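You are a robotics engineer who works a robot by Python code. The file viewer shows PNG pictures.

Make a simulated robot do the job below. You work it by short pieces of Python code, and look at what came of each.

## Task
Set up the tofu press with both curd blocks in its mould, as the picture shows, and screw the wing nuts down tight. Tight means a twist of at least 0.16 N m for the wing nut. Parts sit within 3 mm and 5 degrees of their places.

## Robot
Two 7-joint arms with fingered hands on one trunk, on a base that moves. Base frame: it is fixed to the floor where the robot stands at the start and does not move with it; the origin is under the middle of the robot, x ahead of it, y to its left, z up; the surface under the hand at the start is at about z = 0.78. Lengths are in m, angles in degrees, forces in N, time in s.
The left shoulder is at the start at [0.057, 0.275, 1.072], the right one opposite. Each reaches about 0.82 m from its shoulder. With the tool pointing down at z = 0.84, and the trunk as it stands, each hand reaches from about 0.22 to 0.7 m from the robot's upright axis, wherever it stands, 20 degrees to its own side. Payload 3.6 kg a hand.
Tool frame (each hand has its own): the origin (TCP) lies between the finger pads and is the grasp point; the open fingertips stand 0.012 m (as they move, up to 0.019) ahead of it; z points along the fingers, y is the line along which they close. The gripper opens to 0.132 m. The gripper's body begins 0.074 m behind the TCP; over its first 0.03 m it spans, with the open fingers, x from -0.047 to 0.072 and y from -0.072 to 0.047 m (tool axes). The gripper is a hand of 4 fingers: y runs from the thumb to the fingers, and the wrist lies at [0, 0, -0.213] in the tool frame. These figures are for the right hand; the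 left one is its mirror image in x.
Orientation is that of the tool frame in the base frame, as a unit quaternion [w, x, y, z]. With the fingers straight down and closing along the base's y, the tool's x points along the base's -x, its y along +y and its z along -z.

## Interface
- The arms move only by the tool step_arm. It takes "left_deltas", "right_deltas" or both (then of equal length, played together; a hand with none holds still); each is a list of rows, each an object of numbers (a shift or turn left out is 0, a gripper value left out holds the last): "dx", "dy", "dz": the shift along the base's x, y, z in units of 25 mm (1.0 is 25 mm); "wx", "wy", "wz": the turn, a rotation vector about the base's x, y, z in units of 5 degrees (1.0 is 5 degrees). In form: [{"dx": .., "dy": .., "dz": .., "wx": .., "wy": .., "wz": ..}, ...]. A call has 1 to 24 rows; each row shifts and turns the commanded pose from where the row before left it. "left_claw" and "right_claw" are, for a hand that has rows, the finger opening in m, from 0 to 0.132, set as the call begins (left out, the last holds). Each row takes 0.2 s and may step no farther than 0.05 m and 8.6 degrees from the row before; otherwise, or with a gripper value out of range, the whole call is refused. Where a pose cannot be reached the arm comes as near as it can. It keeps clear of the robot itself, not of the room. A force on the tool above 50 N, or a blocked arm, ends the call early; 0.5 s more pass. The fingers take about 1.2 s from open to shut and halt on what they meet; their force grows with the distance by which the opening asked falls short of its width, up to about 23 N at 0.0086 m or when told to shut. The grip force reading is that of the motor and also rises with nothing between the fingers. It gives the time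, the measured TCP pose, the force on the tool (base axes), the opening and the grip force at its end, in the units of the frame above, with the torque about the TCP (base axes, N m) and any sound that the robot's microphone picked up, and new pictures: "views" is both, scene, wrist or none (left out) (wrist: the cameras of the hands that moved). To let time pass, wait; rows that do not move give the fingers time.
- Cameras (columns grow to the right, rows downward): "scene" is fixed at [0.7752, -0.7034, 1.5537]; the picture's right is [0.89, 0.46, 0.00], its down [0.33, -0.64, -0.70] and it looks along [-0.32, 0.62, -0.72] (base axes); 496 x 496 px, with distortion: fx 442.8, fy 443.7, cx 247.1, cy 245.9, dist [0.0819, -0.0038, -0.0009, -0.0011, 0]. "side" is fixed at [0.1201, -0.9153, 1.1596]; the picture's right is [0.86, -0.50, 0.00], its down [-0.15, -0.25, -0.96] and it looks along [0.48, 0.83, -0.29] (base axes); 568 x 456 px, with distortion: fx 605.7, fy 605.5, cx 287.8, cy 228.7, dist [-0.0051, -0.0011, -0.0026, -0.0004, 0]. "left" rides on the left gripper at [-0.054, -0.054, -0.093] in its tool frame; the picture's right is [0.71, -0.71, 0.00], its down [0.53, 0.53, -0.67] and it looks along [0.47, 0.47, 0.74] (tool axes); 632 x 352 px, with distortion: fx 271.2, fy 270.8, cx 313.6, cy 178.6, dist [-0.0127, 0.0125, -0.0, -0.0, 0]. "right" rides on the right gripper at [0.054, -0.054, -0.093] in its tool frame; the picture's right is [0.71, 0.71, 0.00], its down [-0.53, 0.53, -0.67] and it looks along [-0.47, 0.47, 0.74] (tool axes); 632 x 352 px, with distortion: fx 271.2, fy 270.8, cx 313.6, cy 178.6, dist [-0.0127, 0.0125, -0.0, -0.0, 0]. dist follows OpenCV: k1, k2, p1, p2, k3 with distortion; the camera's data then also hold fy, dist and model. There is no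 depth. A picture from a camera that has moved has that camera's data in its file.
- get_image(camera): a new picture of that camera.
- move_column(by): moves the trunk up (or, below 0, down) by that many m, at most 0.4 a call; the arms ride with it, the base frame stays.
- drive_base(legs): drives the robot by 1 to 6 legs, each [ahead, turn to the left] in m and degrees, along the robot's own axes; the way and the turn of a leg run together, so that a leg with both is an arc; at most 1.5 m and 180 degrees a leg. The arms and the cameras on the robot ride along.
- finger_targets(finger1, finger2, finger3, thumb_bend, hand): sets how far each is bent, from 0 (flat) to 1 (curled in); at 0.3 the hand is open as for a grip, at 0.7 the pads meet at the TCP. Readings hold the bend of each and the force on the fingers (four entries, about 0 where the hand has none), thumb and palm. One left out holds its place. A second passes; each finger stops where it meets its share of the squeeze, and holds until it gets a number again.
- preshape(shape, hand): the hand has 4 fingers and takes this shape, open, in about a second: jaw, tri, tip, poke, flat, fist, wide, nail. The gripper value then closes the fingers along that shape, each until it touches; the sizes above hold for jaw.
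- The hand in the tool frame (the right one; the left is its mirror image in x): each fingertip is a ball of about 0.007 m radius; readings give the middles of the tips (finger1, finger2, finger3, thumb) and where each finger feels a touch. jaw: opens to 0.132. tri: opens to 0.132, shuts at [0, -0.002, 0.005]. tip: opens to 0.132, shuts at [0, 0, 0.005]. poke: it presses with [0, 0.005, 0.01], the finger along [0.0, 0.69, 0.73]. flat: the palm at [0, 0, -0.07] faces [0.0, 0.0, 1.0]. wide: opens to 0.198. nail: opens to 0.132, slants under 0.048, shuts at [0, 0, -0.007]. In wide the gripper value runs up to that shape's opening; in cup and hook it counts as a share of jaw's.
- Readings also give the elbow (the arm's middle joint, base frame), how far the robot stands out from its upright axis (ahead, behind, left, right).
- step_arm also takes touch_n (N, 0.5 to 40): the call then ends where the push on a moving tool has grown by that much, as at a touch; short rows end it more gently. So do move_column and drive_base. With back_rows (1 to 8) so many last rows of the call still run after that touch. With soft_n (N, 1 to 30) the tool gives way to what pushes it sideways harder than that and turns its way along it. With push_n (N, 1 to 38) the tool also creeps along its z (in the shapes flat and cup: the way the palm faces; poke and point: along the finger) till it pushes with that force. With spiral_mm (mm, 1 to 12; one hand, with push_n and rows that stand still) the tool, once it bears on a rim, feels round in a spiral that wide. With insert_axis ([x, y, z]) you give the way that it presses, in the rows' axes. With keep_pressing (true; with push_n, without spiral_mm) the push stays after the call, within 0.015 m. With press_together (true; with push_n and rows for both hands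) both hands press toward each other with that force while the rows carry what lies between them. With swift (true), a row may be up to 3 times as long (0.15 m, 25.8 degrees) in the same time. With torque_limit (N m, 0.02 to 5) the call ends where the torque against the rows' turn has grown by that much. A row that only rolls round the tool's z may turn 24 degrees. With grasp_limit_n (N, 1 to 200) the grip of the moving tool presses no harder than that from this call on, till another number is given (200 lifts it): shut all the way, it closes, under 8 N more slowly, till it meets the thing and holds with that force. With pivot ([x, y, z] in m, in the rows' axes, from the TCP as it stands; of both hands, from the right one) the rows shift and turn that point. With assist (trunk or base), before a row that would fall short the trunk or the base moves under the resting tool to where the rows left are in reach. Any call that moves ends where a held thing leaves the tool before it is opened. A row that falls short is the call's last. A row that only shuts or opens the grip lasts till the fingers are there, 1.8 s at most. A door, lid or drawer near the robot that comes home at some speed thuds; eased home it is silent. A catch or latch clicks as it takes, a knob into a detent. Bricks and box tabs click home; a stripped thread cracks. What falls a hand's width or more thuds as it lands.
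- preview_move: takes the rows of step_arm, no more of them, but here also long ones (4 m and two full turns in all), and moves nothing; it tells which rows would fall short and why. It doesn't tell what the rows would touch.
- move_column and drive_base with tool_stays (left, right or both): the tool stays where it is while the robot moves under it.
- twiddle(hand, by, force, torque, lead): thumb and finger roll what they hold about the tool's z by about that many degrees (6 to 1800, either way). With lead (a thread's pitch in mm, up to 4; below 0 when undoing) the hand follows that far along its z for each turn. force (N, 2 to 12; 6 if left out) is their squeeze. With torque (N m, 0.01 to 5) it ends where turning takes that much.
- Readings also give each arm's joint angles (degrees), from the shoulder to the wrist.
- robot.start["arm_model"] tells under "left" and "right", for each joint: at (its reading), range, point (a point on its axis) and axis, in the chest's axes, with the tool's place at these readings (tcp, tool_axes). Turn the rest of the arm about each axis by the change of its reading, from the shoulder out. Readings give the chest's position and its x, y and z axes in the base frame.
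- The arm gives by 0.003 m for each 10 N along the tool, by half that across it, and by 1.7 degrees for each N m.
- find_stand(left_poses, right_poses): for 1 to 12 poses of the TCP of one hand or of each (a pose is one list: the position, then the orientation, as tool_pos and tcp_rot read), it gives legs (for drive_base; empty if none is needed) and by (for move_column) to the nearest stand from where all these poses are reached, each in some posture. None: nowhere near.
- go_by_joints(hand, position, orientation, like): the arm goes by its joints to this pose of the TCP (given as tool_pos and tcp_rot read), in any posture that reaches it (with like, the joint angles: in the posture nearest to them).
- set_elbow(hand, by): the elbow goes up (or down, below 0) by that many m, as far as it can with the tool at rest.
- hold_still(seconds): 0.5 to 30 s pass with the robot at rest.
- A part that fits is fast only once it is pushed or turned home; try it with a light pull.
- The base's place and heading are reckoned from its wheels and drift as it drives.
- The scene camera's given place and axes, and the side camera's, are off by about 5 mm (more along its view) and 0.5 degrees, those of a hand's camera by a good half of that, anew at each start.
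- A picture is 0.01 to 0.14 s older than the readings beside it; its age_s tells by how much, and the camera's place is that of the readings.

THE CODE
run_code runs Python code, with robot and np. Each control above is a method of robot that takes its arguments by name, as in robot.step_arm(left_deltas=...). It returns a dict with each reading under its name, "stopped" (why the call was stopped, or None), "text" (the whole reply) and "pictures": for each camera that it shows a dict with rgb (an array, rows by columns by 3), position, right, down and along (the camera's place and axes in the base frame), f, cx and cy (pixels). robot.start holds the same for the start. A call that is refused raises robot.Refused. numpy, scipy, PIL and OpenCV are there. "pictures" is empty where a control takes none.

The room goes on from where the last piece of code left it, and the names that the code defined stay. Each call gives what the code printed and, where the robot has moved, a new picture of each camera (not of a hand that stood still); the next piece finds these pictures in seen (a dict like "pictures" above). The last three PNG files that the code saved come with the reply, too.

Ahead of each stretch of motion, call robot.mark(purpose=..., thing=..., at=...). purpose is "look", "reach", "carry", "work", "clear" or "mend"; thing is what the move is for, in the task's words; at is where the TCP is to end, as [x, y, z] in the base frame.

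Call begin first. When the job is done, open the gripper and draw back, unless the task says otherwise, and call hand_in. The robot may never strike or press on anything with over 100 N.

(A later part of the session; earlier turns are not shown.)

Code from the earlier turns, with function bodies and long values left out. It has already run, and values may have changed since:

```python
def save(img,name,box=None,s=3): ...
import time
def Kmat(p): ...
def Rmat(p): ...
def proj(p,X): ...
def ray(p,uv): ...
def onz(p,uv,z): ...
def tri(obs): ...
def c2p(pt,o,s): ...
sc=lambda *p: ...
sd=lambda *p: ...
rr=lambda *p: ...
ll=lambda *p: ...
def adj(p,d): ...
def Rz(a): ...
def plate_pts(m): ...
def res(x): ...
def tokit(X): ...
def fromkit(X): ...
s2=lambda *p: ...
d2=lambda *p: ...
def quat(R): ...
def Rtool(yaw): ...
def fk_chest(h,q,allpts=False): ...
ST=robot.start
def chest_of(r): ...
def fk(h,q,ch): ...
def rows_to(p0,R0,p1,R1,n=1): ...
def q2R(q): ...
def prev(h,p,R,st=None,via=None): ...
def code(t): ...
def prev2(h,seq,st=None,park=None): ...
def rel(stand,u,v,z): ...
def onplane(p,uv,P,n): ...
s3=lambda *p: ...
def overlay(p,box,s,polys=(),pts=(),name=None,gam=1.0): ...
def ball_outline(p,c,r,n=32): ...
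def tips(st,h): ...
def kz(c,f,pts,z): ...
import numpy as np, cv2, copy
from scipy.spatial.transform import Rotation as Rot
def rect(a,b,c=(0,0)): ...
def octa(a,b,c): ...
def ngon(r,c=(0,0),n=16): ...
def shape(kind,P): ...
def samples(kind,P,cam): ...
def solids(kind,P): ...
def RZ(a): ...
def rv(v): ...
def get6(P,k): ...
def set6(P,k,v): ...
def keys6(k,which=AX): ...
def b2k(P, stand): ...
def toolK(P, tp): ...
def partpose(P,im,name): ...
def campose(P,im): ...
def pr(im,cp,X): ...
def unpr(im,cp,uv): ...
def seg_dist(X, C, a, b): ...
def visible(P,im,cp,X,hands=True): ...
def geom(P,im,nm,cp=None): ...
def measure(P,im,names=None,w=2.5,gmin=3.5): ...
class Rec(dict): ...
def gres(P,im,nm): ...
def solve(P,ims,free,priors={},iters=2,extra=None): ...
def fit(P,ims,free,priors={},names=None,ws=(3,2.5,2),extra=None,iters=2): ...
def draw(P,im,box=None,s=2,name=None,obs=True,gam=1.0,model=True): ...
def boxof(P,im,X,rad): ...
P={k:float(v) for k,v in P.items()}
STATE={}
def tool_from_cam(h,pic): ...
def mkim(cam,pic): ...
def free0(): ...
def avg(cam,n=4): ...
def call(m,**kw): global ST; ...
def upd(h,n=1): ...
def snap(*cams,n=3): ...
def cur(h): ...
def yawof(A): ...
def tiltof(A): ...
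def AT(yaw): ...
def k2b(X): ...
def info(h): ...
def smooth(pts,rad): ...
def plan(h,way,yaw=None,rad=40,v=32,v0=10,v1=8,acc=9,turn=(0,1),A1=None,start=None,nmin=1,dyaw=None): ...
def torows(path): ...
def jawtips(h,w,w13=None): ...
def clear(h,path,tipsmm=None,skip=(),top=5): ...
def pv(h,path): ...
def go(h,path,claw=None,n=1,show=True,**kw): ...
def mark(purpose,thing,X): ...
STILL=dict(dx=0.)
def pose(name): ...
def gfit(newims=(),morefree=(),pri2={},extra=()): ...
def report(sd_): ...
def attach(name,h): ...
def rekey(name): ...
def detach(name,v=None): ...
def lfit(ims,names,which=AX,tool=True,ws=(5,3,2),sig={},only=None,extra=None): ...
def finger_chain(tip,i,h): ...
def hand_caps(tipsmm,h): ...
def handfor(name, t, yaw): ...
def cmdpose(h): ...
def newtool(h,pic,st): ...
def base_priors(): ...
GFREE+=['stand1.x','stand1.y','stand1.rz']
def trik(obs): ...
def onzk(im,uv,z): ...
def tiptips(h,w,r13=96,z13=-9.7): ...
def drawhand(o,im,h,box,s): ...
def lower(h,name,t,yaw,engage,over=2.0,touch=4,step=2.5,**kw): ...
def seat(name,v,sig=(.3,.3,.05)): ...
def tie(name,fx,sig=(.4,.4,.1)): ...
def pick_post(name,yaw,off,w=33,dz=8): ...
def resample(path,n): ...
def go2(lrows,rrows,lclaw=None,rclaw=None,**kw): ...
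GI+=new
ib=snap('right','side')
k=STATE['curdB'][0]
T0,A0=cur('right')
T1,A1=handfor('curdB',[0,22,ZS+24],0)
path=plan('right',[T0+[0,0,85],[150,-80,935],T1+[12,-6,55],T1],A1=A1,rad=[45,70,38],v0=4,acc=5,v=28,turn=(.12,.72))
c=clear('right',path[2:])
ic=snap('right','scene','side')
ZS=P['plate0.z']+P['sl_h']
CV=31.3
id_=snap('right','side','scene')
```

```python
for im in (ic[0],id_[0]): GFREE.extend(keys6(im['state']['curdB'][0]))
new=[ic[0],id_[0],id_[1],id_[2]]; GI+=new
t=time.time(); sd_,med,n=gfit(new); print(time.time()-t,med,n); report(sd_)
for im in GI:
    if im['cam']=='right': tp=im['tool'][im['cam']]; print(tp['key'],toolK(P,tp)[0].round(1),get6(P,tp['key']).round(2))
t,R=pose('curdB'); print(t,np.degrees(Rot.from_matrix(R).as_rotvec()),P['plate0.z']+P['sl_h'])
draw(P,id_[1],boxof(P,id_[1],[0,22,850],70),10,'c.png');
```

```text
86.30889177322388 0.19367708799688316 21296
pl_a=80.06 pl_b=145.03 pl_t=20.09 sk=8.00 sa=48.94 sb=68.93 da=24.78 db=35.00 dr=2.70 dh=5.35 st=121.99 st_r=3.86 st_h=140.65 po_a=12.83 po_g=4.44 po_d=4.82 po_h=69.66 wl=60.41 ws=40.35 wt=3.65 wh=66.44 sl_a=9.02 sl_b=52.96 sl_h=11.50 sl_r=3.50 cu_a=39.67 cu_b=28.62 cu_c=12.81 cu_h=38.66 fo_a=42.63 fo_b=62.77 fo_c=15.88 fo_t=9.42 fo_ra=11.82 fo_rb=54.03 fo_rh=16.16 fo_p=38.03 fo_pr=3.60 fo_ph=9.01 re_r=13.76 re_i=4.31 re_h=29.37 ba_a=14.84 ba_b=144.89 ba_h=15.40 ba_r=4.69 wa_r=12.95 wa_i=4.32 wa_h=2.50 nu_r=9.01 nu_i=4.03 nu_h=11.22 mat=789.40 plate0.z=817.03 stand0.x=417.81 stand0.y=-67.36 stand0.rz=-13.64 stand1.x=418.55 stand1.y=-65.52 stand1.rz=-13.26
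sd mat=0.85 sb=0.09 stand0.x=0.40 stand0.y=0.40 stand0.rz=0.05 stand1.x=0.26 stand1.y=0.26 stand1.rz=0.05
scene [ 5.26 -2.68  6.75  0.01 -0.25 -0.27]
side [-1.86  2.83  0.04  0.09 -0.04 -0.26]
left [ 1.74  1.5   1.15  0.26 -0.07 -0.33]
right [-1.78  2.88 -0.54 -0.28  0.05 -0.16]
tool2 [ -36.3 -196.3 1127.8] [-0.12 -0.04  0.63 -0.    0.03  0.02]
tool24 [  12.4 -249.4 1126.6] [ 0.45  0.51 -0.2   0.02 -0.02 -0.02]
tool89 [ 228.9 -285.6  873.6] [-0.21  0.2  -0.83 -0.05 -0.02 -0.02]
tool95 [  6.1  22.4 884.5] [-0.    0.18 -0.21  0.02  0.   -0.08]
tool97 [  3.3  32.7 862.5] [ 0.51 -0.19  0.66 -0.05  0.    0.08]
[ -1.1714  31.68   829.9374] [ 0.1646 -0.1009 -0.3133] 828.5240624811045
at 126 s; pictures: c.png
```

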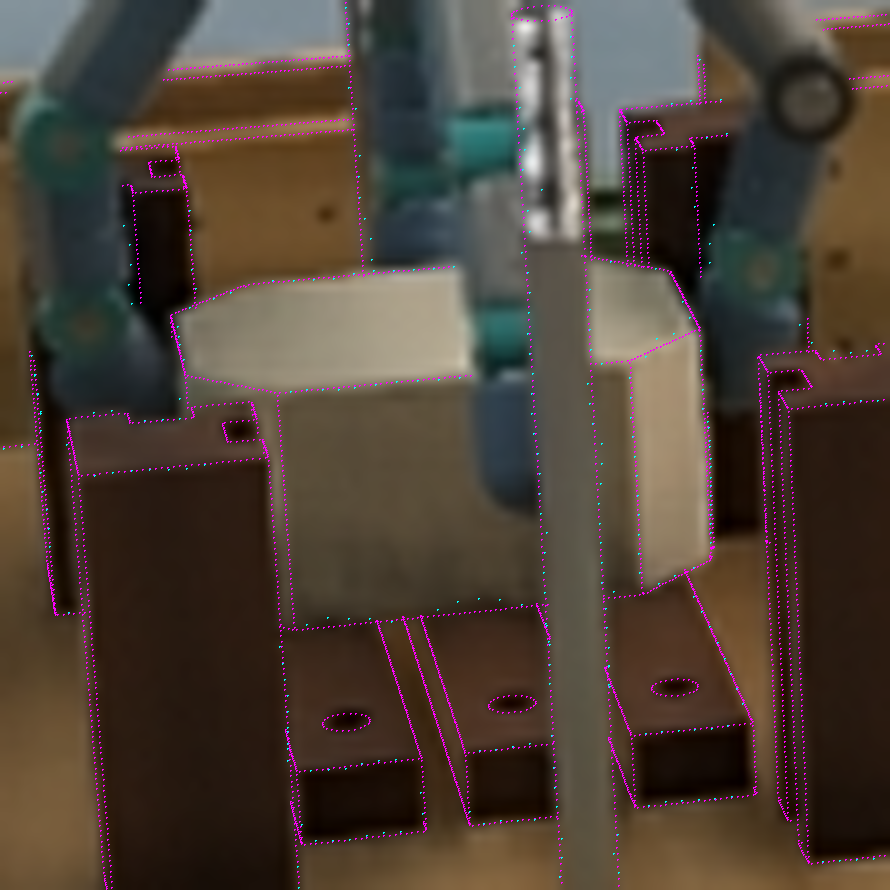

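```python
T0,A0=cur('right')
go('right',plan('right',[T0+[1.1,-.3,-.5]],A1=A0))
rekey('curdB'); ie=snap('right','side'); lfit(ie,['curdB'],ws=(3,2))
t,R=pose('curdB'); seat('curdB',[t[0],t[1],P['plate0.z']+P['sl_h'],0,0,np.degrees(np.arctan2(R[1,0],R[0,0]))])
va=get6(P,'curdA0'); print(va)
LEAN=8
AA=RZ(va[5])@rv([LEAN,0,0])@AT(90)
T0,A0=cur('right'); ztop=va[2]+P['cu_h']
Tg=np.r_[va[:2],ztop-12]+RZ(va[5])@[4.,0,0]-AA@[0,0,5.]
path=plan('right',[T0+[0,0,60],[105,-60,935],Tg+[0,10,95],Tg+[0,0,52]],A1=AA,rad=[25,70,30],v0=9,turn=(.2,.9))
c=clear('right',path,jawtips('right',104)); pv('right',path); assert c>2
mark('reach','curd block',Tg)
go('right',[STILL]+torows(path),claw=104)
call('finger_targets',finger3=0.0,hand='right'); print(ST['right_bend'])
ia=snap('right','scene','side'); info('right')
lfit(ia,['curdA'],which=('x','y','rz')); lfit(ia,['curdB'],which=('x','y','z','rz'))
draw(P,ia[0],None,2,'a.png');
```

```text
right t=126.2 stop: None | K [  3.6  33.  862.2] yaw 89.98 tilt [-1.62 -0.01] read-cam [0.6 0.9 0.3] | F [-0.5 -0.3  2.2] M [-0.02  0.05  0.01] w 0.085 grip 5.1 [0.0, 5.2, 0.0, 0.1, 4.4, 0.0]
   tips [[90.8, -0.7, -8.0], [0.1, 49.4, 4.4], [-54.8, -0.1, 4.6], [-0.4, -38.8, 7.0]] q [100.1, 20.2, -77.9, 104.2, -84.8, 85.4, 104.0]
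    {'right_touch': [None, [0.0001, 0.0457, 0.0063], None, [0.0006, -0.034, 0.0077]], "right joints allow a turn about the tool's z of": [70.0, -270.0]}
curdB par [ -0.18   5.03 -32.37   0.02  -1.73 -90.28] sd [0.07 0.07 0.08 0.11 0.12 0.1 ] | K [ -1.17  31.7  829.92] tilt [ 0.12 -0.01] yaw -0.32 nobs [327, 72]
 tool corr [array([ 0.25, -0.23,  0.11,  0.01, -0.02, -0.03])] med 0.19 1355
[ 124.2149 -198.064   789.4567    0.        0.       -2.7701]
  rows 13 clearance: [(6.8, 'curdB', 'f2', 'row 0.0'), (12.9, 'plate8', 'f3', 'row 0.0'), (14.5, 'post1', 'f2', 'row 0.0'), (14.9, 'post2', 'f4', 'row 0.0'), (24.5, 'post4', 'f1', 'row 0.0')]
  preview: every row is in reach
right t=129.5 stop: None | K [ 129.  -199.1  872.3] yaw 87.57 tilt [ 8.05 -0.16] read-cam [ 0.5  0.4 -0.1] | F [-0.3  0.5 -0.1] M [-0.03 -0.01  0.01] w 0.1042 grip 0.1 [0.0, 0.0, 0.0, 0.1, 0.0, 0.0]
   tips [[58.5, 0.9, 5.5], [0.1, 59.0, 5.6], [-57.3, -0.3, 5.6], [-0.5, -58.3, 5.7]] q [82.1, 61.9, -68.9, 108.7, -83.2, 81.8, 66.5]
    {"right joints allow a turn about the tool's z of": [100.0, -240.0]}
[0.38, 0.39, 0.29, 0.37]
right t=130.7 stop: None | K [ 129.  -198.9  872. ] yaw 87.52 tilt [ 8.04 -0.18] read-cam [ 0.5  0.4 -0.1] | F [-0.7 -0.7  0.1] M [-0.01 -0.    0.02] w 0.0681 grip 0.0 [0.1, 0.1, 0.0, 0.0, 0.1, 0.0]
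   tips [[58.5, 0.9, 5.5], [0.1, 59.0, 5.6], [-75.4, 0.1, 1.4], [-0.5, -58.3, 5.7]] q [82.1, 61.9, -69.0, 108.7, -83.2, 81.7, 66.5]
    {'left_mean force': [-0.03, 0.12, -0.14], 'right_mean force': [0.04, 0.07, -0.3]}
curdA par [ 124.19 -198.18  789.46    0.      0.     -2.95] sd [0.06 0.07 0.   0.   0.   0.12] | K [ 124.19 -198.18  789.46] tilt [-0.  0.] yaw -2.95 nobs [266, 53, 158]
 tool corr [array([-0.23, -0.27,  0.08, -0.03, -0.12, -0.02])] med 0.23 1157
curdB par [ -0.23  32.07 829.85   0.     0.    -1.08] sd [0.18 0.28 0.18 0.   0.   0.45] | K [ -0.23  32.07 829.85] tilt [-0.  0.] yaw -1.08 nobs [15, 44, 39]
 tool corr [array([-0.23, -0.28,  0.09, -0.02, -0.12, -0.01])] med 0.21 1037
at 131 s; pictures: scene, right, side, a.png
```

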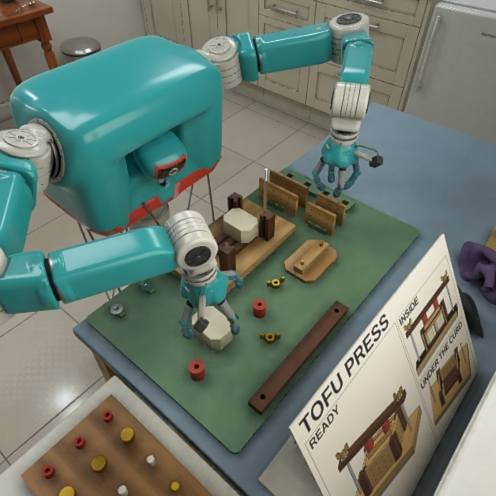

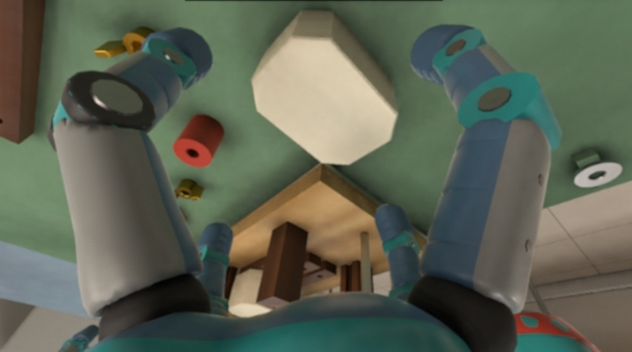

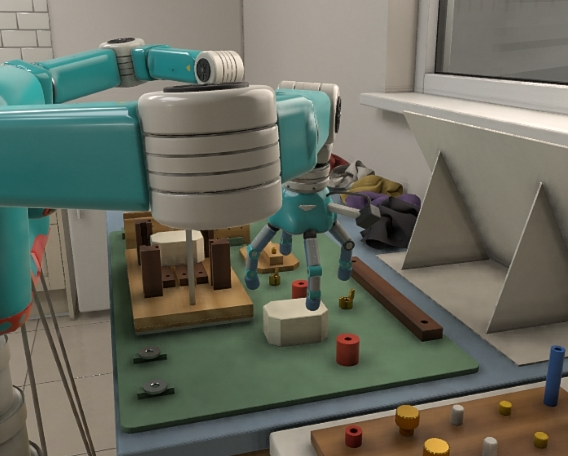

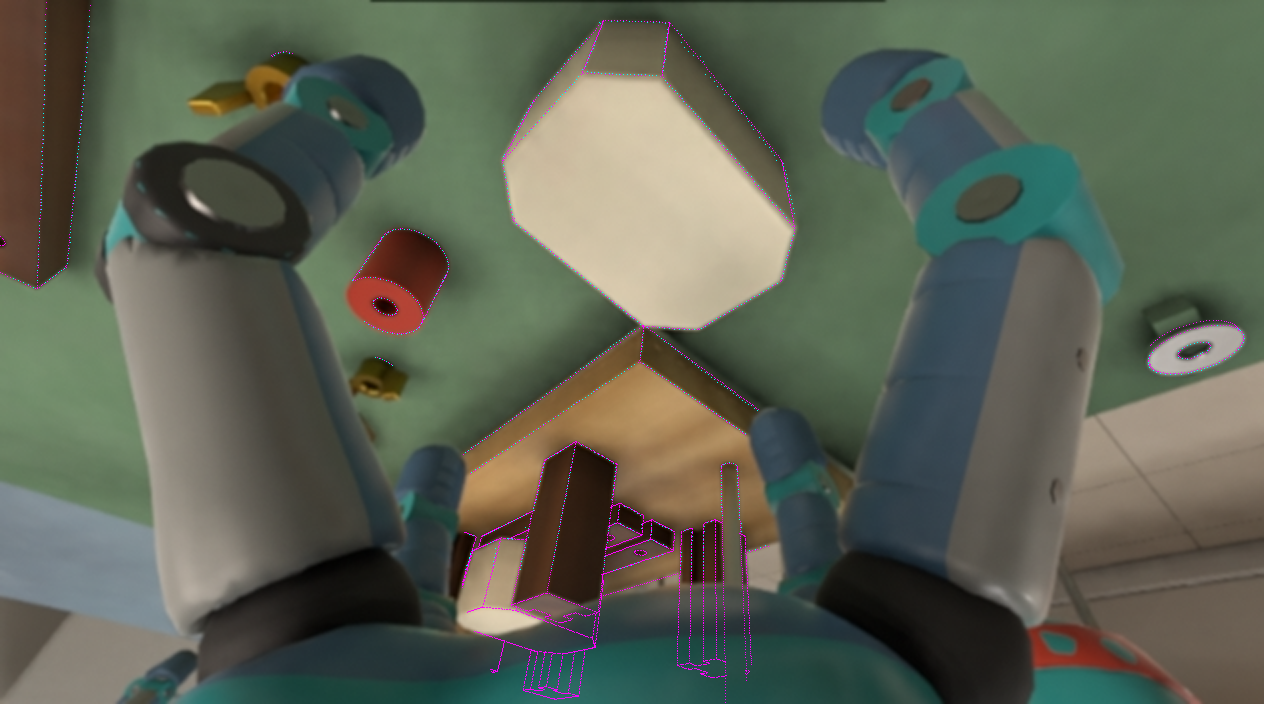

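```python
va=get6(P,'curdA0'); AA=RZ(va[5])@rv([LEAN,0,0])@AT(90)
Tg=np.r_[va[:2],va[2]+P['cu_h']-12]+RZ(va[5])@[4.,0,0]-AA@[0,0,5.]
path=plan('right',[Tg],A1=AA,v=16,v1=5); c=clear('right',path); assert c>2
go('right',path,grasp_limit_n=9)
call('finger_targets',finger2=0.52,thumb_bend=0.52,hand='right'); print(ST['right_bend'])
upd('right'); attach('curdA','right'); ib=snap('right','side'); info('right'); lfit(ib,['curdA'],ws=(7,4,2))
draw(P,ib[0],None,2,'a.png')
ZC=829.8
T2,A2=handfor('curdA',[0,-CV,ZC],0); clear('right',[(T2+[0,0,40],A2),(T2,A2)],top=7);
```

```text
rows 4 clearance: [(7.7, 'curdA', 'f2', 'row 3.0'), (12.8, 'mat'), (22.4, 'red2', 'f1', 'row 4.0'), (23.6, 'red1', 'f3', 'row 4.0'), (38.6, 'nut22', 'f4', 'row 4.0')]
right t=132.0 stop: None | K [ 128.2 -198.7  821.8] yaw 86.92 tilt [ 8.15 -0.31] read-cam [-0.1  0.5 -0.5] | F [ 0.4  0.6 -0.4] M [-0.01  0.02  0.01] w 0.0682 grip 0.0 [0.1, 0.1, 0.0, 0.0, 0.0, 0.0]
   tips [[58.5, 0.9, 5.5], [0.1, 59.0, 5.6], [-88.4, -0.4, -6.8], [0.1, -58.3, 5.0]] q [77.3, 60.1, -71.6, 108.6, -88.9, 77.3, 67.2]
    {"right joints allow a turn about the tool's z of": [100.0, -240.0]}
[0.38, 0.45, 0.06, 0.51]
right t=133.3 stop: None | K [ 128.2 -198.7  821.8] yaw 86.93 tilt [ 8.12 -0.37] read-cam [-0.1  0.5 -0.6] | F [-0.2 -0.1  0.7] M [-0.01 -0.02  0.03] w 0.0576 grip 3.3 [0.0, 3.1, 0.1, 0.1, 3.2, 0.0]
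   tips [[58.5, 0.9, 5.5], [-0.3, 48.0, 6.8], [-95.6, 0.4, -10.0], [0.1, -42.0, 7.2]] q [77.3, 60.1, -71.6, 108.7, -89.0, 77.3, 67.3]
    {'left_mean force': [0.09, 0.15, -0.21], 'right_mean force': [-0.11, 0.02, -0.05], 'right_touch': [None, [0.0002, 0.0431, 0.0065], None, [-0.0005, -0.0371, 0.0071]]}
curdA par [ -3.64   2.3  -31.55   0.     7.39 -89.89] sd [0.09 0.06 0.08 0.1  0.11 0.12] | K [ 125.48 -197.97  789.48] tilt [0.68 0.01] yaw -2.90 nobs [342, 139]
 tool corr [array([-0.44, -0.23, -0.56, -0.09, -0.01,  0.04])] med 0.26 756
  rows 1 clearance: [(1.2, 'slA', 'curdA', 'row 1.0'), (1.2, 'slB', 'curdA', 'row 1.0'), (1.2, 'slC', 'curdA', 'row 1.0'), (2.6, 'post3', 'curdA', 'row 0.8'), (2.9, 'post4', 'curdA', 'row 0.8'), (5.6, 'curdB', 'curdA', 'row 0.2'), (11.5, 'plate4', 'f1', 'row 0.0')]
at 133 s; pictures: scene, right, side, a.png
```

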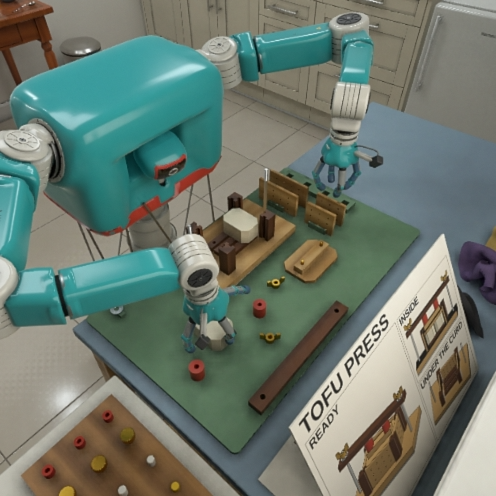

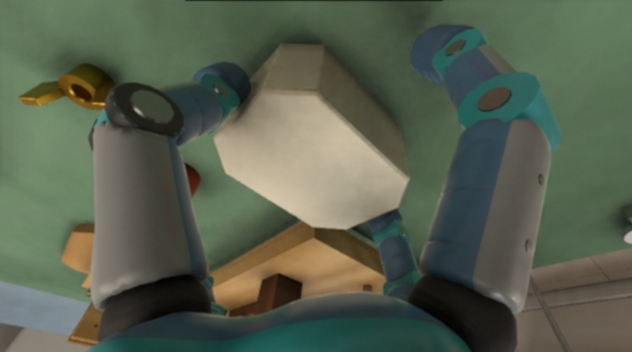

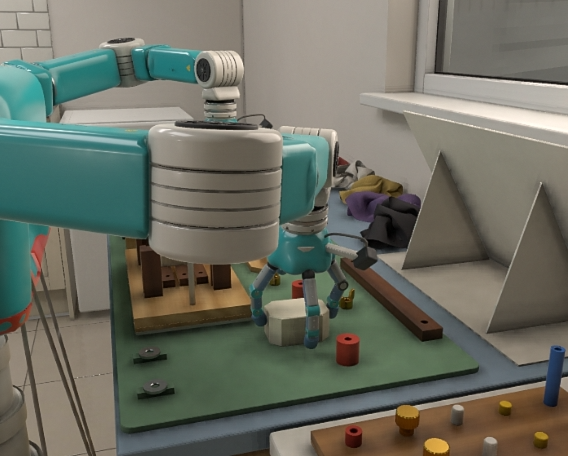

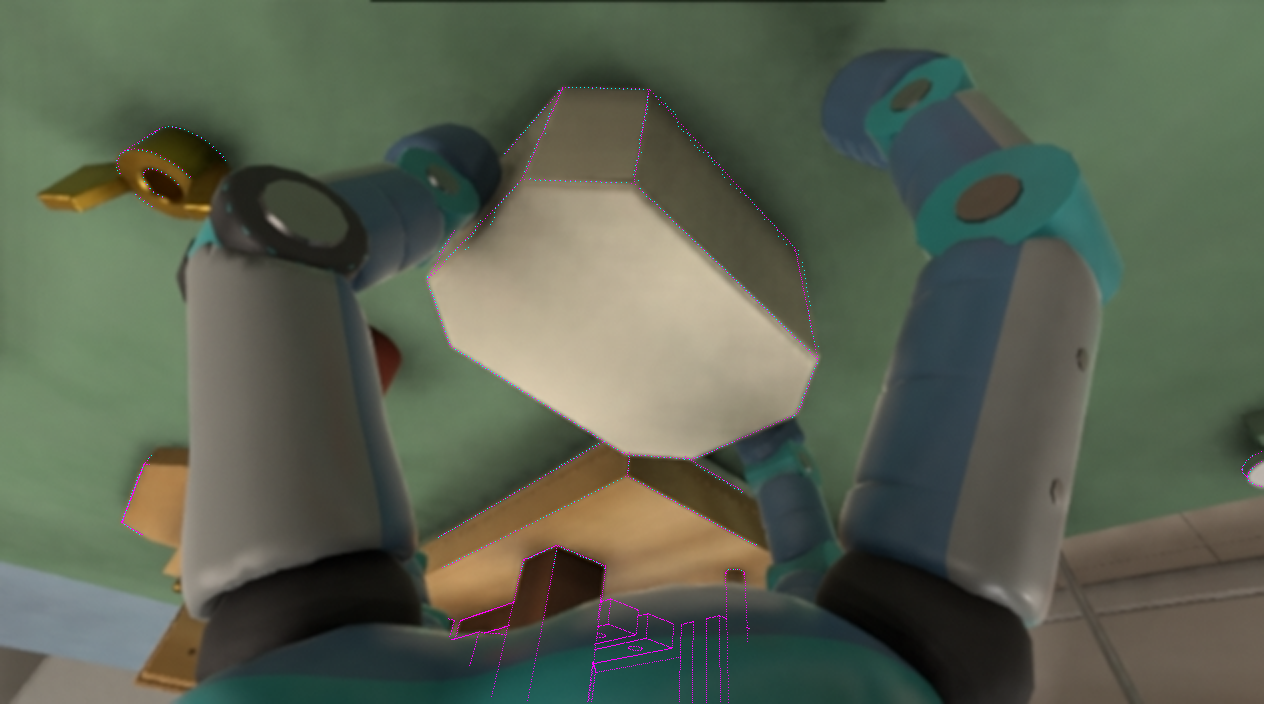

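```python
call('finger_targets',finger2=0.54,thumb_bend=0.55,hand='right'); upd('right'); info('right')
rekey('curdA'); ib=snap('right','side'); lfit(ib,['curdA'],ws=(5,3,2)); assert ST['right_grip_force']>3.8
T0,A0=cur('right'); T1,A1=handfor('curdA',[0,-29.8,894],0)
path=plan('right',[T0+[0,0,100],[105,-45,T1[2]+14],T1+[20,0,12],T1],A1=A1,rad=[45,60,15],v0=4,acc=5,v=26,turn=(.12,.72))
c=clear('right',path[2:]); pv('right',path); assert c>4
mark('carry','curd block',handfor('curdA',[0,-CV,ZC],0)[0])
go('right',path)
rekey('curdA'); ic=snap('right','scene','side'); lfit(ic,['curdA'],ws=(7,4,2))
draw(P,ic[0],None,2,'a.png');
```

```text
right t=134.2 stop: None | K [ 128.3 -198.7  821.9] yaw 86.92 tilt [ 8.14 -0.28] read-cam [-0.1  0.5 -0.6] | F [0.5 0.5 0. ] M [-0.03  0.07 -0.01] w 0.0539 grip 6.4 [0.0, 6.3, 0.0, 0.0, 6.7, 0.1]
   tips [[58.5, 0.9, 5.5], [0.8, 53.2, 5.9], [-97.0, 0.4, -10.6], [-0.1, -36.1, 5.9]] q [77.3, 60.1, -71.6, 108.6, -88.9, 77.4, 67.2]
    {'left_mean force': [-0.17, -0.1, 0.06], 'right_mean force': [0.31, -0.26, -0.13], 'right_touch': [None, [0.0004, 0.0495, 0.0064], None, [-0.0005, -0.0309, 0.0057]]}
curdA par [ -3.67   2.76 -30.92  -0.59   7.28 -89.34] sd [0.14 0.15 0.15 0.21 0.15 0.22] | K [ 125.21 -198.09  790.08] tilt [ 0.78 -0.47] yaw -2.38 nobs [210, 105]
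 tool corr [array([-0.28, -0.25, -0.68, -0.09,  0.  ,  0.06])] med 0.28 600
  rows 14 clearance: [(8.4, 'post3', 'curdA', 'row 14.0'), (8.5, 'post4', 'curdA', 'row 14.0'), (13.3, 'plate4', 'f1', 'row 14.0'), (19.0, 'mat'), (25.8, 'curdB', 'curdA', 'row 14.0')]
  preview: every row is in reach
right t=137.8 stop: None | K [  3.2 -29.7 925.2] yaw 89.15 tilt [7.16 0.68] read-cam [0.2 0.2 0.1] | F [ 0.2 -0.1 -2. ] M [ 0.03 -0.03 -0.01] w 0.0537 grip 6.5 [0.1, 6.5, 0.0, 0.0, 6.4, 0.0]
   tips [[58.5, 0.9, 5.5], [-0.2, 53.9, 6.0], [-97.0, 0.4, -10.6], [-0.1, -35.2, 6.7]] q [97.9, 38.4, -68.5, 119.0, -79.6, 84.0, 102.5]
    {'right_touch': [None, [-0.0003, 0.0488, 0.0059], None, [-0.0001, -0.0314, 0.0063]], "right joints allow a turn about the tool's z of": [70.0, -270.0]}
curdA par [ -3.96   5.98 -30.74   1.2    6.99 -87.13] sd [0.09 0.12 0.11 0.17 0.13 0.19] | K [ -3.3  -30.31 894.24] tilt [0.25 1.92] yaw 2.21 nobs [236, 31, 92]
 tool corr [array([-0.11, -0.62, -0.09,  0.05, -0.05,  0.02])] med 0.30 1179
at 138 s; pictures: scene, right, side, a.png
```

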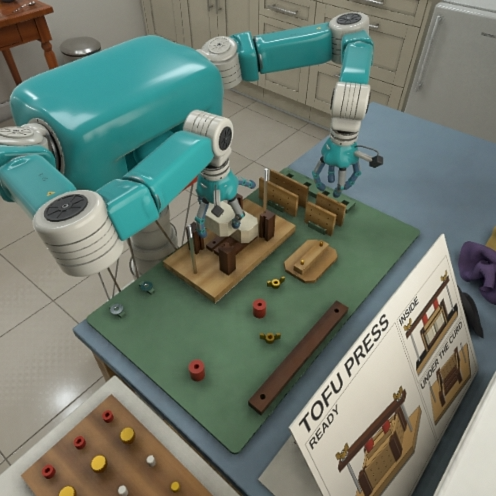

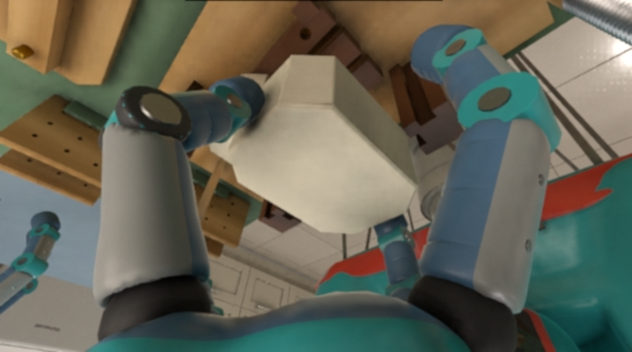

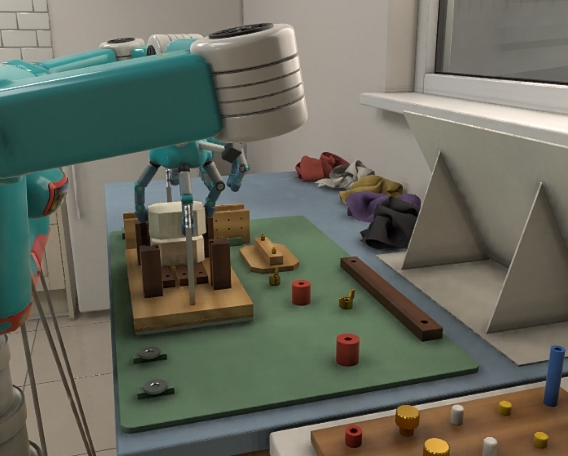

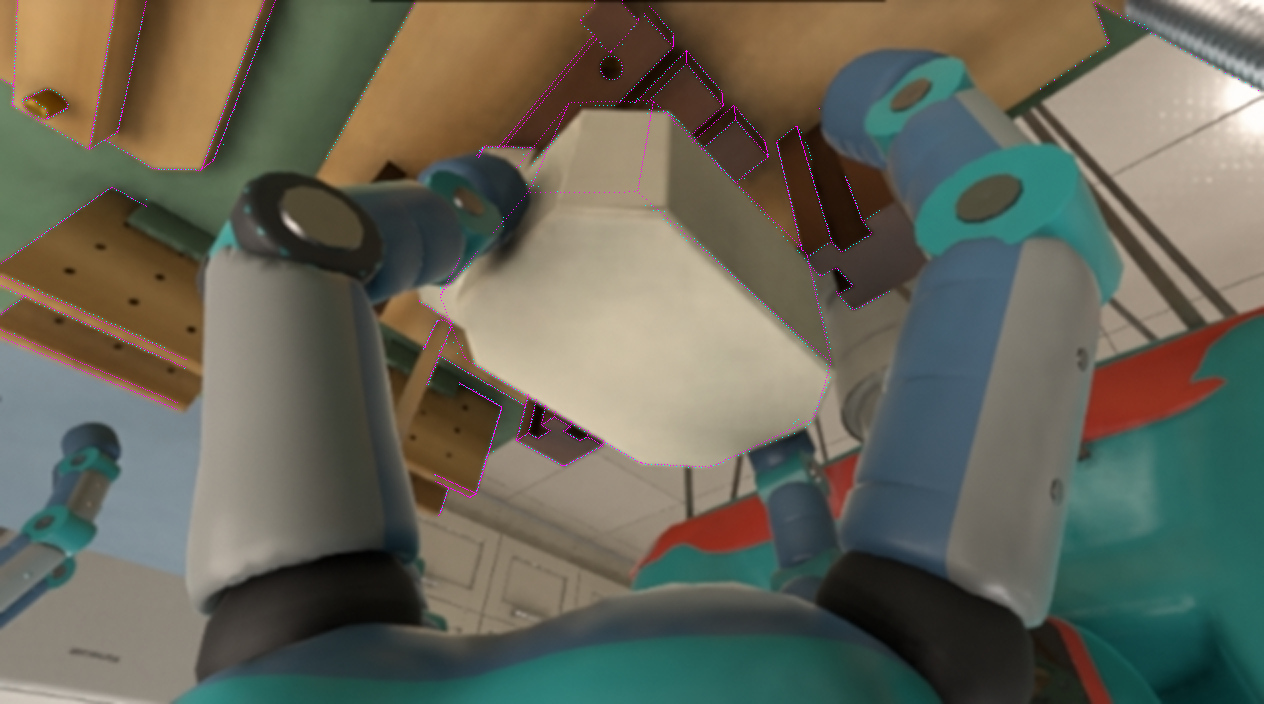

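```python
k=STATE['curdA'][0]; set6(P,k,[-3.7,9.0,-31.5,0,7.3,-90]); lfit(ic,['curdA'],ws=(5,3,2))
draw(P,ic[0],None,2,'a.png'); draw(P,ic[2],boxof(P,ic[2],[0,-30,890],80),8,'c.png');
```

```text
curdA par [ -3.64   8.11 -31.22  -1.26   6.78 -90.34] sd [0.07 0.07 0.08 0.1  0.1  0.1 ] | K [ -5.33 -29.88 893.97] tilt [ 0.4  -0.51] yaw -1.15 nobs [303, 34, 105]
 tool corr [array([ 0.  , -0.58,  0.05,  0.02, -0.02,  0.03])] med 0.22 1277
at 138 s; pictures: a.png, c.png
```

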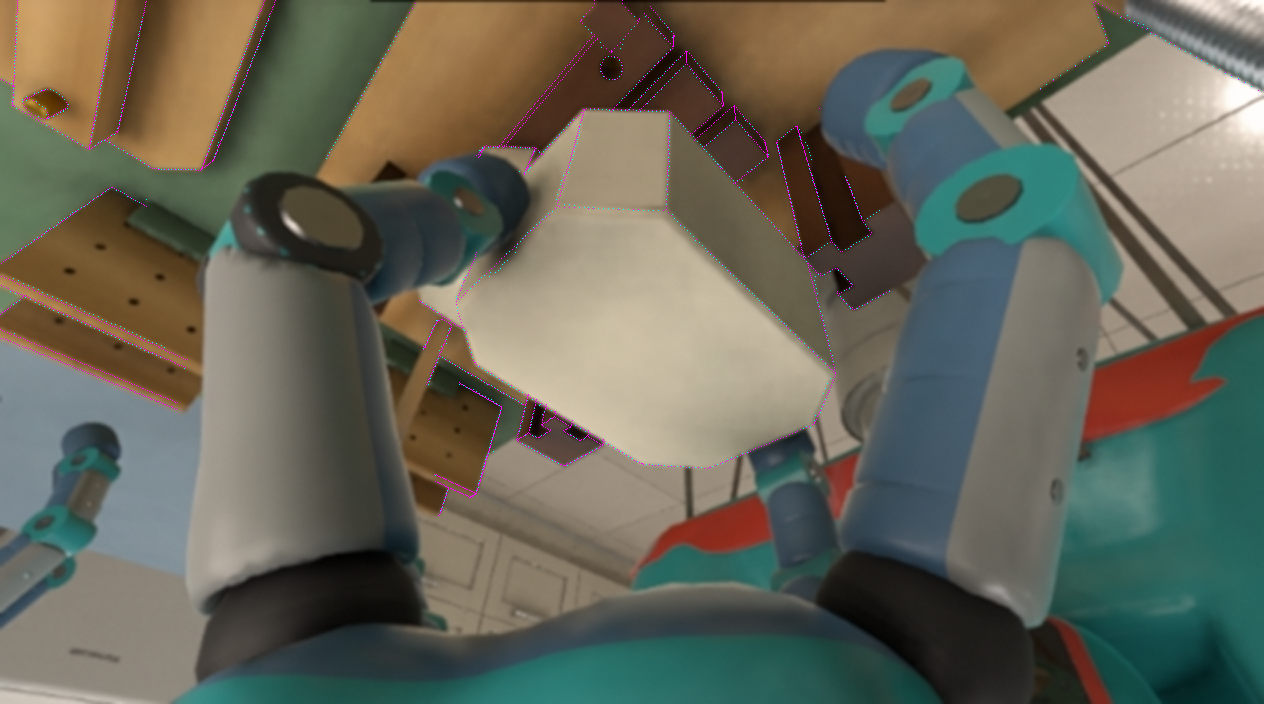

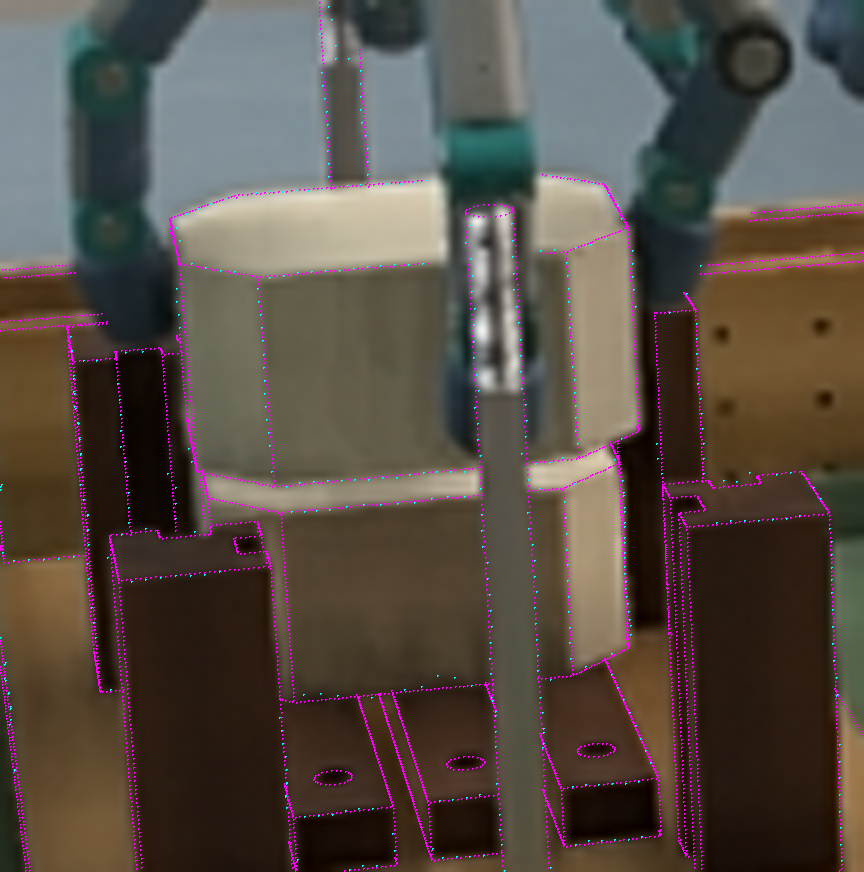

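```python
T0,A0=cur('right'); Ta,A1=handfor('curdA',[0,-29.8,891],0); Tb,_=handfor('curdA',[0,-30,842],0); Tc,_=handfor('curdA',[0,-CV,833],0)
path=[(T0,A0),(Ta,A1)]+[(Ta+(Tb-Ta)*k/10,A1) for k in range(1,11)]+[((Tb+Tc)/2,A1),(Tc,A1)]+[(Tc-[0,0,1.6*k],A1) for k in range(1,5)]
c=clear('right',path[:-4]); assert c>1.5
r=go('right',path,touch_n=3)
rekey('curdA'); id_=snap('right','side','scene'); lfit(id_,['curdA'],ws=(3,2)); lfit(id_,['curdB'],which=('x','y','z','rz'),ws=(3,2))
draw(P,id_[0],None,2,'a.png'); draw(P,id_[1],boxof(P,id_[1],[0,-30,860],80),8,'c.png');
```

```text
rows 13 clearance: [(2.6, 'post3', 'curdA', 'row 13.0'), (2.9, 'post4', 'curdA', 'row 13.0'), (4.2, 'curdB', 'curdA', 'row 5.8'), (4.4, 'slA', 'curdA', 'row 13.0'), (4.4, 'slB', 'curdA', 'row 13.0')]
right t=142.0 stop: stopped in row 17 (right hand): the force on the tool changed by as much as was asked; the commanded pose now lies on the row's line, as far along as the tool got | K [  9.1 -29.9 860.5] yaw 90.17 tilt [6.86 1.27] read-cam [-0.2 -0.1  0.5] | F [ 0.7 -0.2 -1.1] M [-0.02  0.04 -0.01] w 0.0537 grip 6.7 [0.1, 6.3, 0.1, 0.1, 6.7, 0.1]
   tips [[58.5, 0.9, 5.5], [-0.2, 53.9, 6.0], [-97.0, 0.4, -10.6], [-0.1, -35.2, 6.7]] q [91.7, 36.3, -74.4, 118.8, -88.2, 80.2, 101.0]
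    {'right_touch': [None, [0.0002, 0.0483, 0.0064], None, [0.0005, -0.0313, 0.0063]], "right joints allow a turn about the tool's z of": [70.0, -270.0], 'stopped in row 17 (right hand)': "the force on the tool changed by as much as was asked; the commanded pose now lies on the row's line, as far along as the tool got"}
curdA par [ -3.72   8.08 -30.84  -1.3    6.69 -90.07] sd [0.09 0.12 0.1  0.14 0.12 0.14] | K [ -0.27 -30.47 829.69] tilt [ 0.14 -0.03] yaw 0.18 nobs [219, 57, 6]
 tool corr [array([-0.61, -0.52,  0.07, -0.04,  0.03,  0.02])] med 0.29 985
curdB par [  0.06  31.87 829.91   0.     0.    -1.97] sd [0.16 0.22 0.17 0.   0.   0.21] | K [  0.06  31.87 829.91] tilt [-0.  0.] yaw -1.97 nobs [112, 18, 23]
 tool corr [array([-0.6 , -0.56,  0.09, -0.05,  0.03,  0.02])] med 0.27 1029
at 142 s; pictures: scene, right, side, a.png, c.png
```

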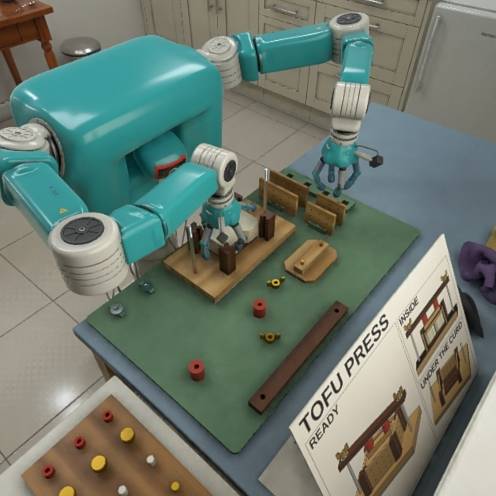

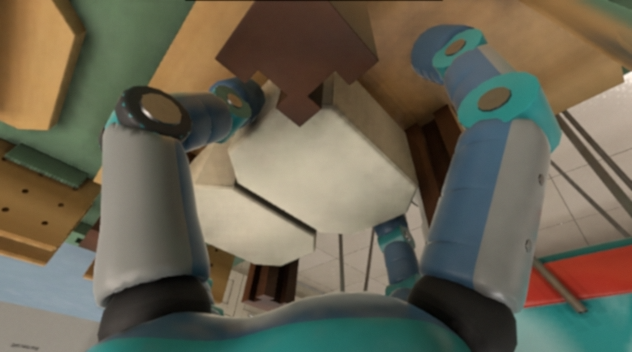

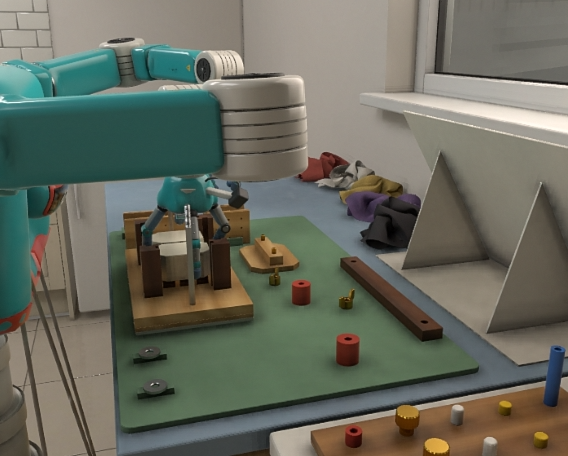

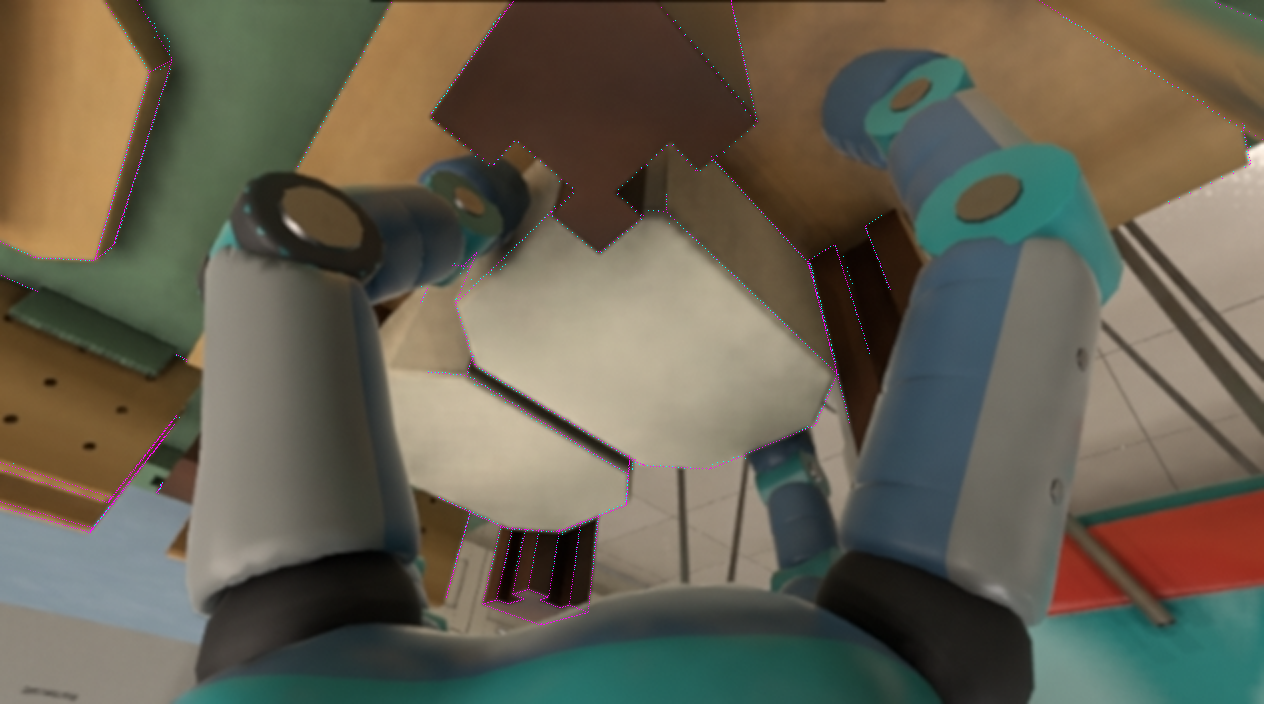

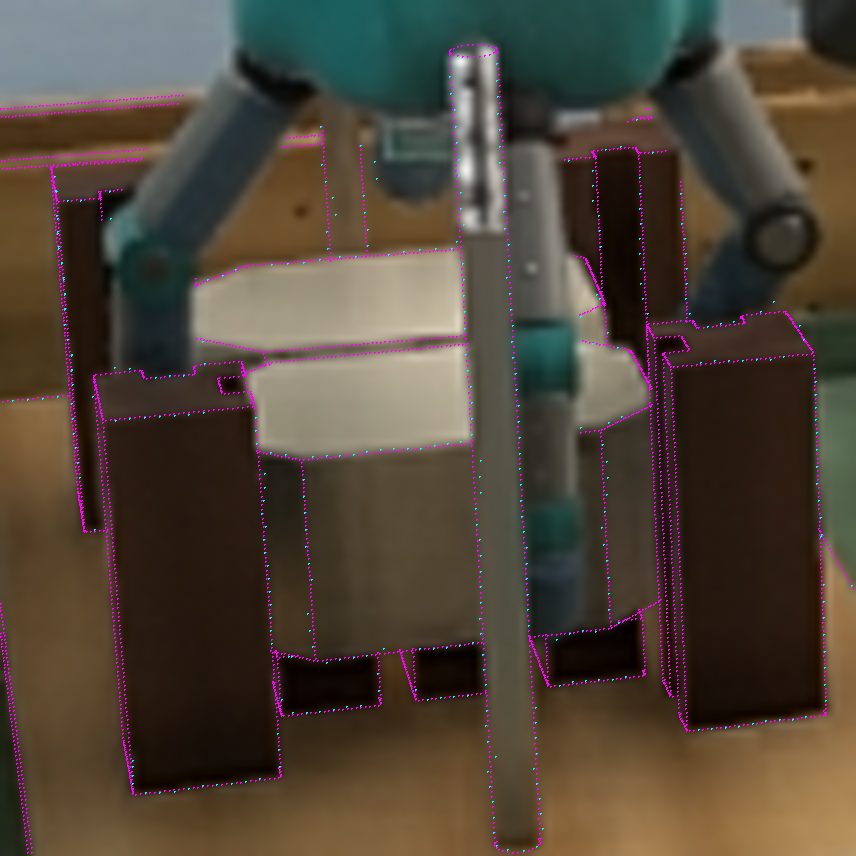

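```python
T0,A0=cur('right')
go('right',plan('right',[T0+[0,-.6,-1.0]],A1=A0))
call('finger_targets',finger2=0.33,hand='right'); upd('right'); info('right')
seat('curdA',[-.3,-30.6,829.75,0,0,0.2])
ie=snap('right','side','scene'); lfit(ie,['curdA'],which=('x','y','z','rz'),ws=(4,3,2))
draw(P,ie[0],None,2,'a.png');
```

```text
right t=142.2 stop: None | K [  9.2 -30.  860.3] yaw 90.18 tilt [6.88 1.26] read-cam [-0.2 -0.1  0.5] | F [ 0.6  0.2 -0.8] M [-0.02  0.01 -0.01] w 0.0537 grip 6.4 [0.1, 6.4, 0.0, 0.0, 6.5, 0.1]
   tips [[58.5, 0.9, 5.5], [-0.2, 53.9, 6.0], [-97.0, 0.4, -10.6], [-0.1, -35.2, 6.7]] q [91.6, 36.3, -74.4, 118.8, -88.2, 80.2, 100.9]
    {'right_touch': [None, [-0.0003, 0.0476, 0.0057], None, [0.0002, -0.0313, 0.0065]], "right joints allow a turn about the tool's z of": [70.0, -270.0]}
right t=143.2 stop: None | K [  8.8 -31.2 859.2] yaw 90.11 tilt [6.82 1.28] read-cam [-0.2 -0.3  0.1] | F [ 2.6  1.2 -0.1] M [0.01 0.04 0.  ] w 0.0506 grip 1.7 [0.0, 0.8, 0.1, 0.1, 2.5, 0.0]
   tips [[58.5, 0.9, 5.5], [-0.2, 62.7, 5.9], [-97.0, 0.4, -10.6], [0.1, -28.9, 4.1]] q [91.5, 36.4, -74.5, 118.8, -88.3, 80.2, 100.8]
    {'left_mean force': [-0.13, -0.03, -0.1], 'right_mean force': [1.3, 0.3, 0.94], 'right_touch': [None, [0.0002, 0.0556, 0.0055], None, [0.0001, -0.024, 0.0049]]}
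curdA par [ -0.52 -30.83 830.22   0.     0.     1.39] sd [0.1  0.1  0.12 0.   0.   0.26] | K [ -0.52 -30.83 830.22] tilt [-0.  0.] yaw 1.39 nobs [161, 49, 5]
 tool corr [array([ 0.77, -0.04,  0.51,  0.04, -0.04,  0.06])] med 0.33 893
at 143 s; pictures: scene, right, side, a.png
```

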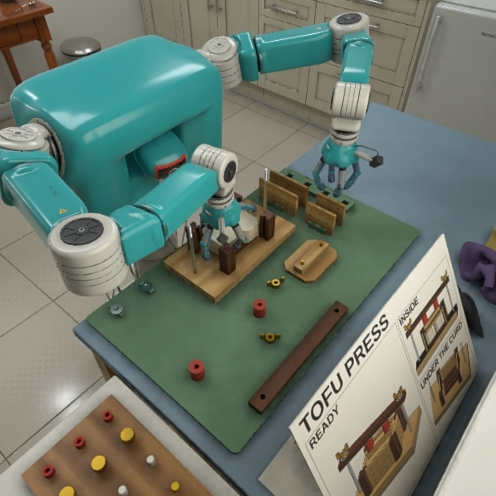

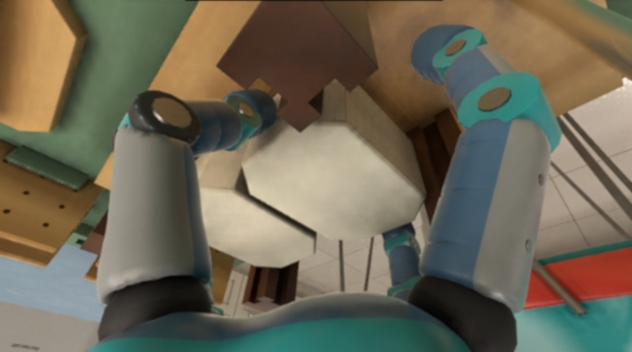

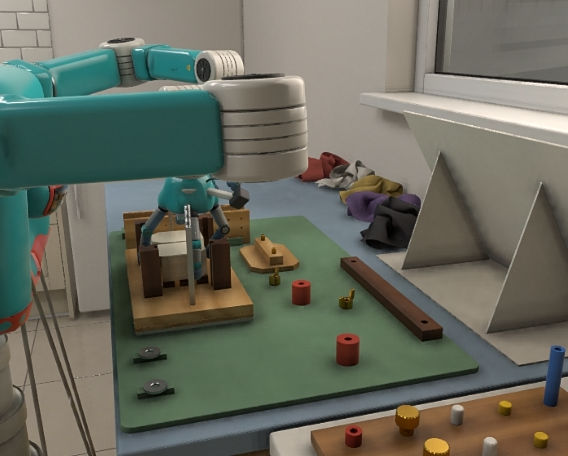

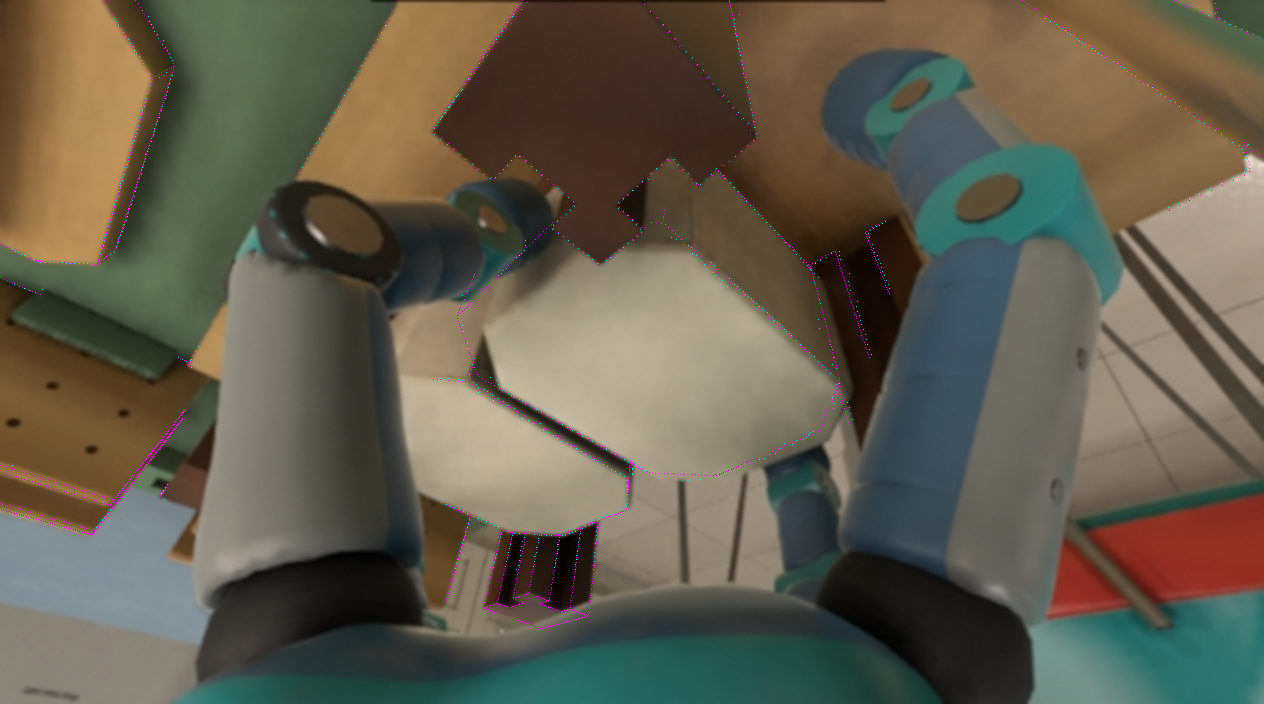

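```python
k=STATE['curdA'][0]; set6(P,k,[-7.5,-30.5,829.8,0,0,0]); lfit(ie,['curdA'],ws=(5,3,2))
lfit(ie,['post3','curdB'],ws=(3,2),tool=False)
print(ST['right_bend'])
draw(P,ie[0],None,2,'a.png'); draw(P,ie[1],boxof(P,ie[1],[0,-30,860],80),8,'c.png');
```

```text
curdA par [ -5.96 -31.03 830.04  -1.    -1.66  -0.02] sd [0.13 0.1  0.1  0.13 0.13 0.14] | K [ -5.96 -31.03 830.04] tilt [-1.   -1.66] yaw -0.00 nobs [228, 36, 5]
 tool corr [array([ 0.77, -0.05,  0.49,  0.05, -0.05,  0.07])] med 0.34 951
post3 par [-48.96 -68.86 817.23   0.36  -1.13  88.68] sd [0.13 0.18 0.13 0.28 0.25 0.45] | K [-48.96 -68.86 817.23] tilt [ 0.36 -1.13] yaw 88.68 nobs [50, 61, 3]
curdB par [ -0.22  31.85 829.7   -0.24   0.48  -1.57] sd [0.28 0.37 0.21 0.2  0.2  0.23] | K [ -0.22  31.85 829.7 ] tilt [-0.24  0.48] yaw -1.57 nobs [113, 19, 23]
[0.38, 0.36, 0.05, 0.56]
at 143 s; pictures: a.png, c.png
```

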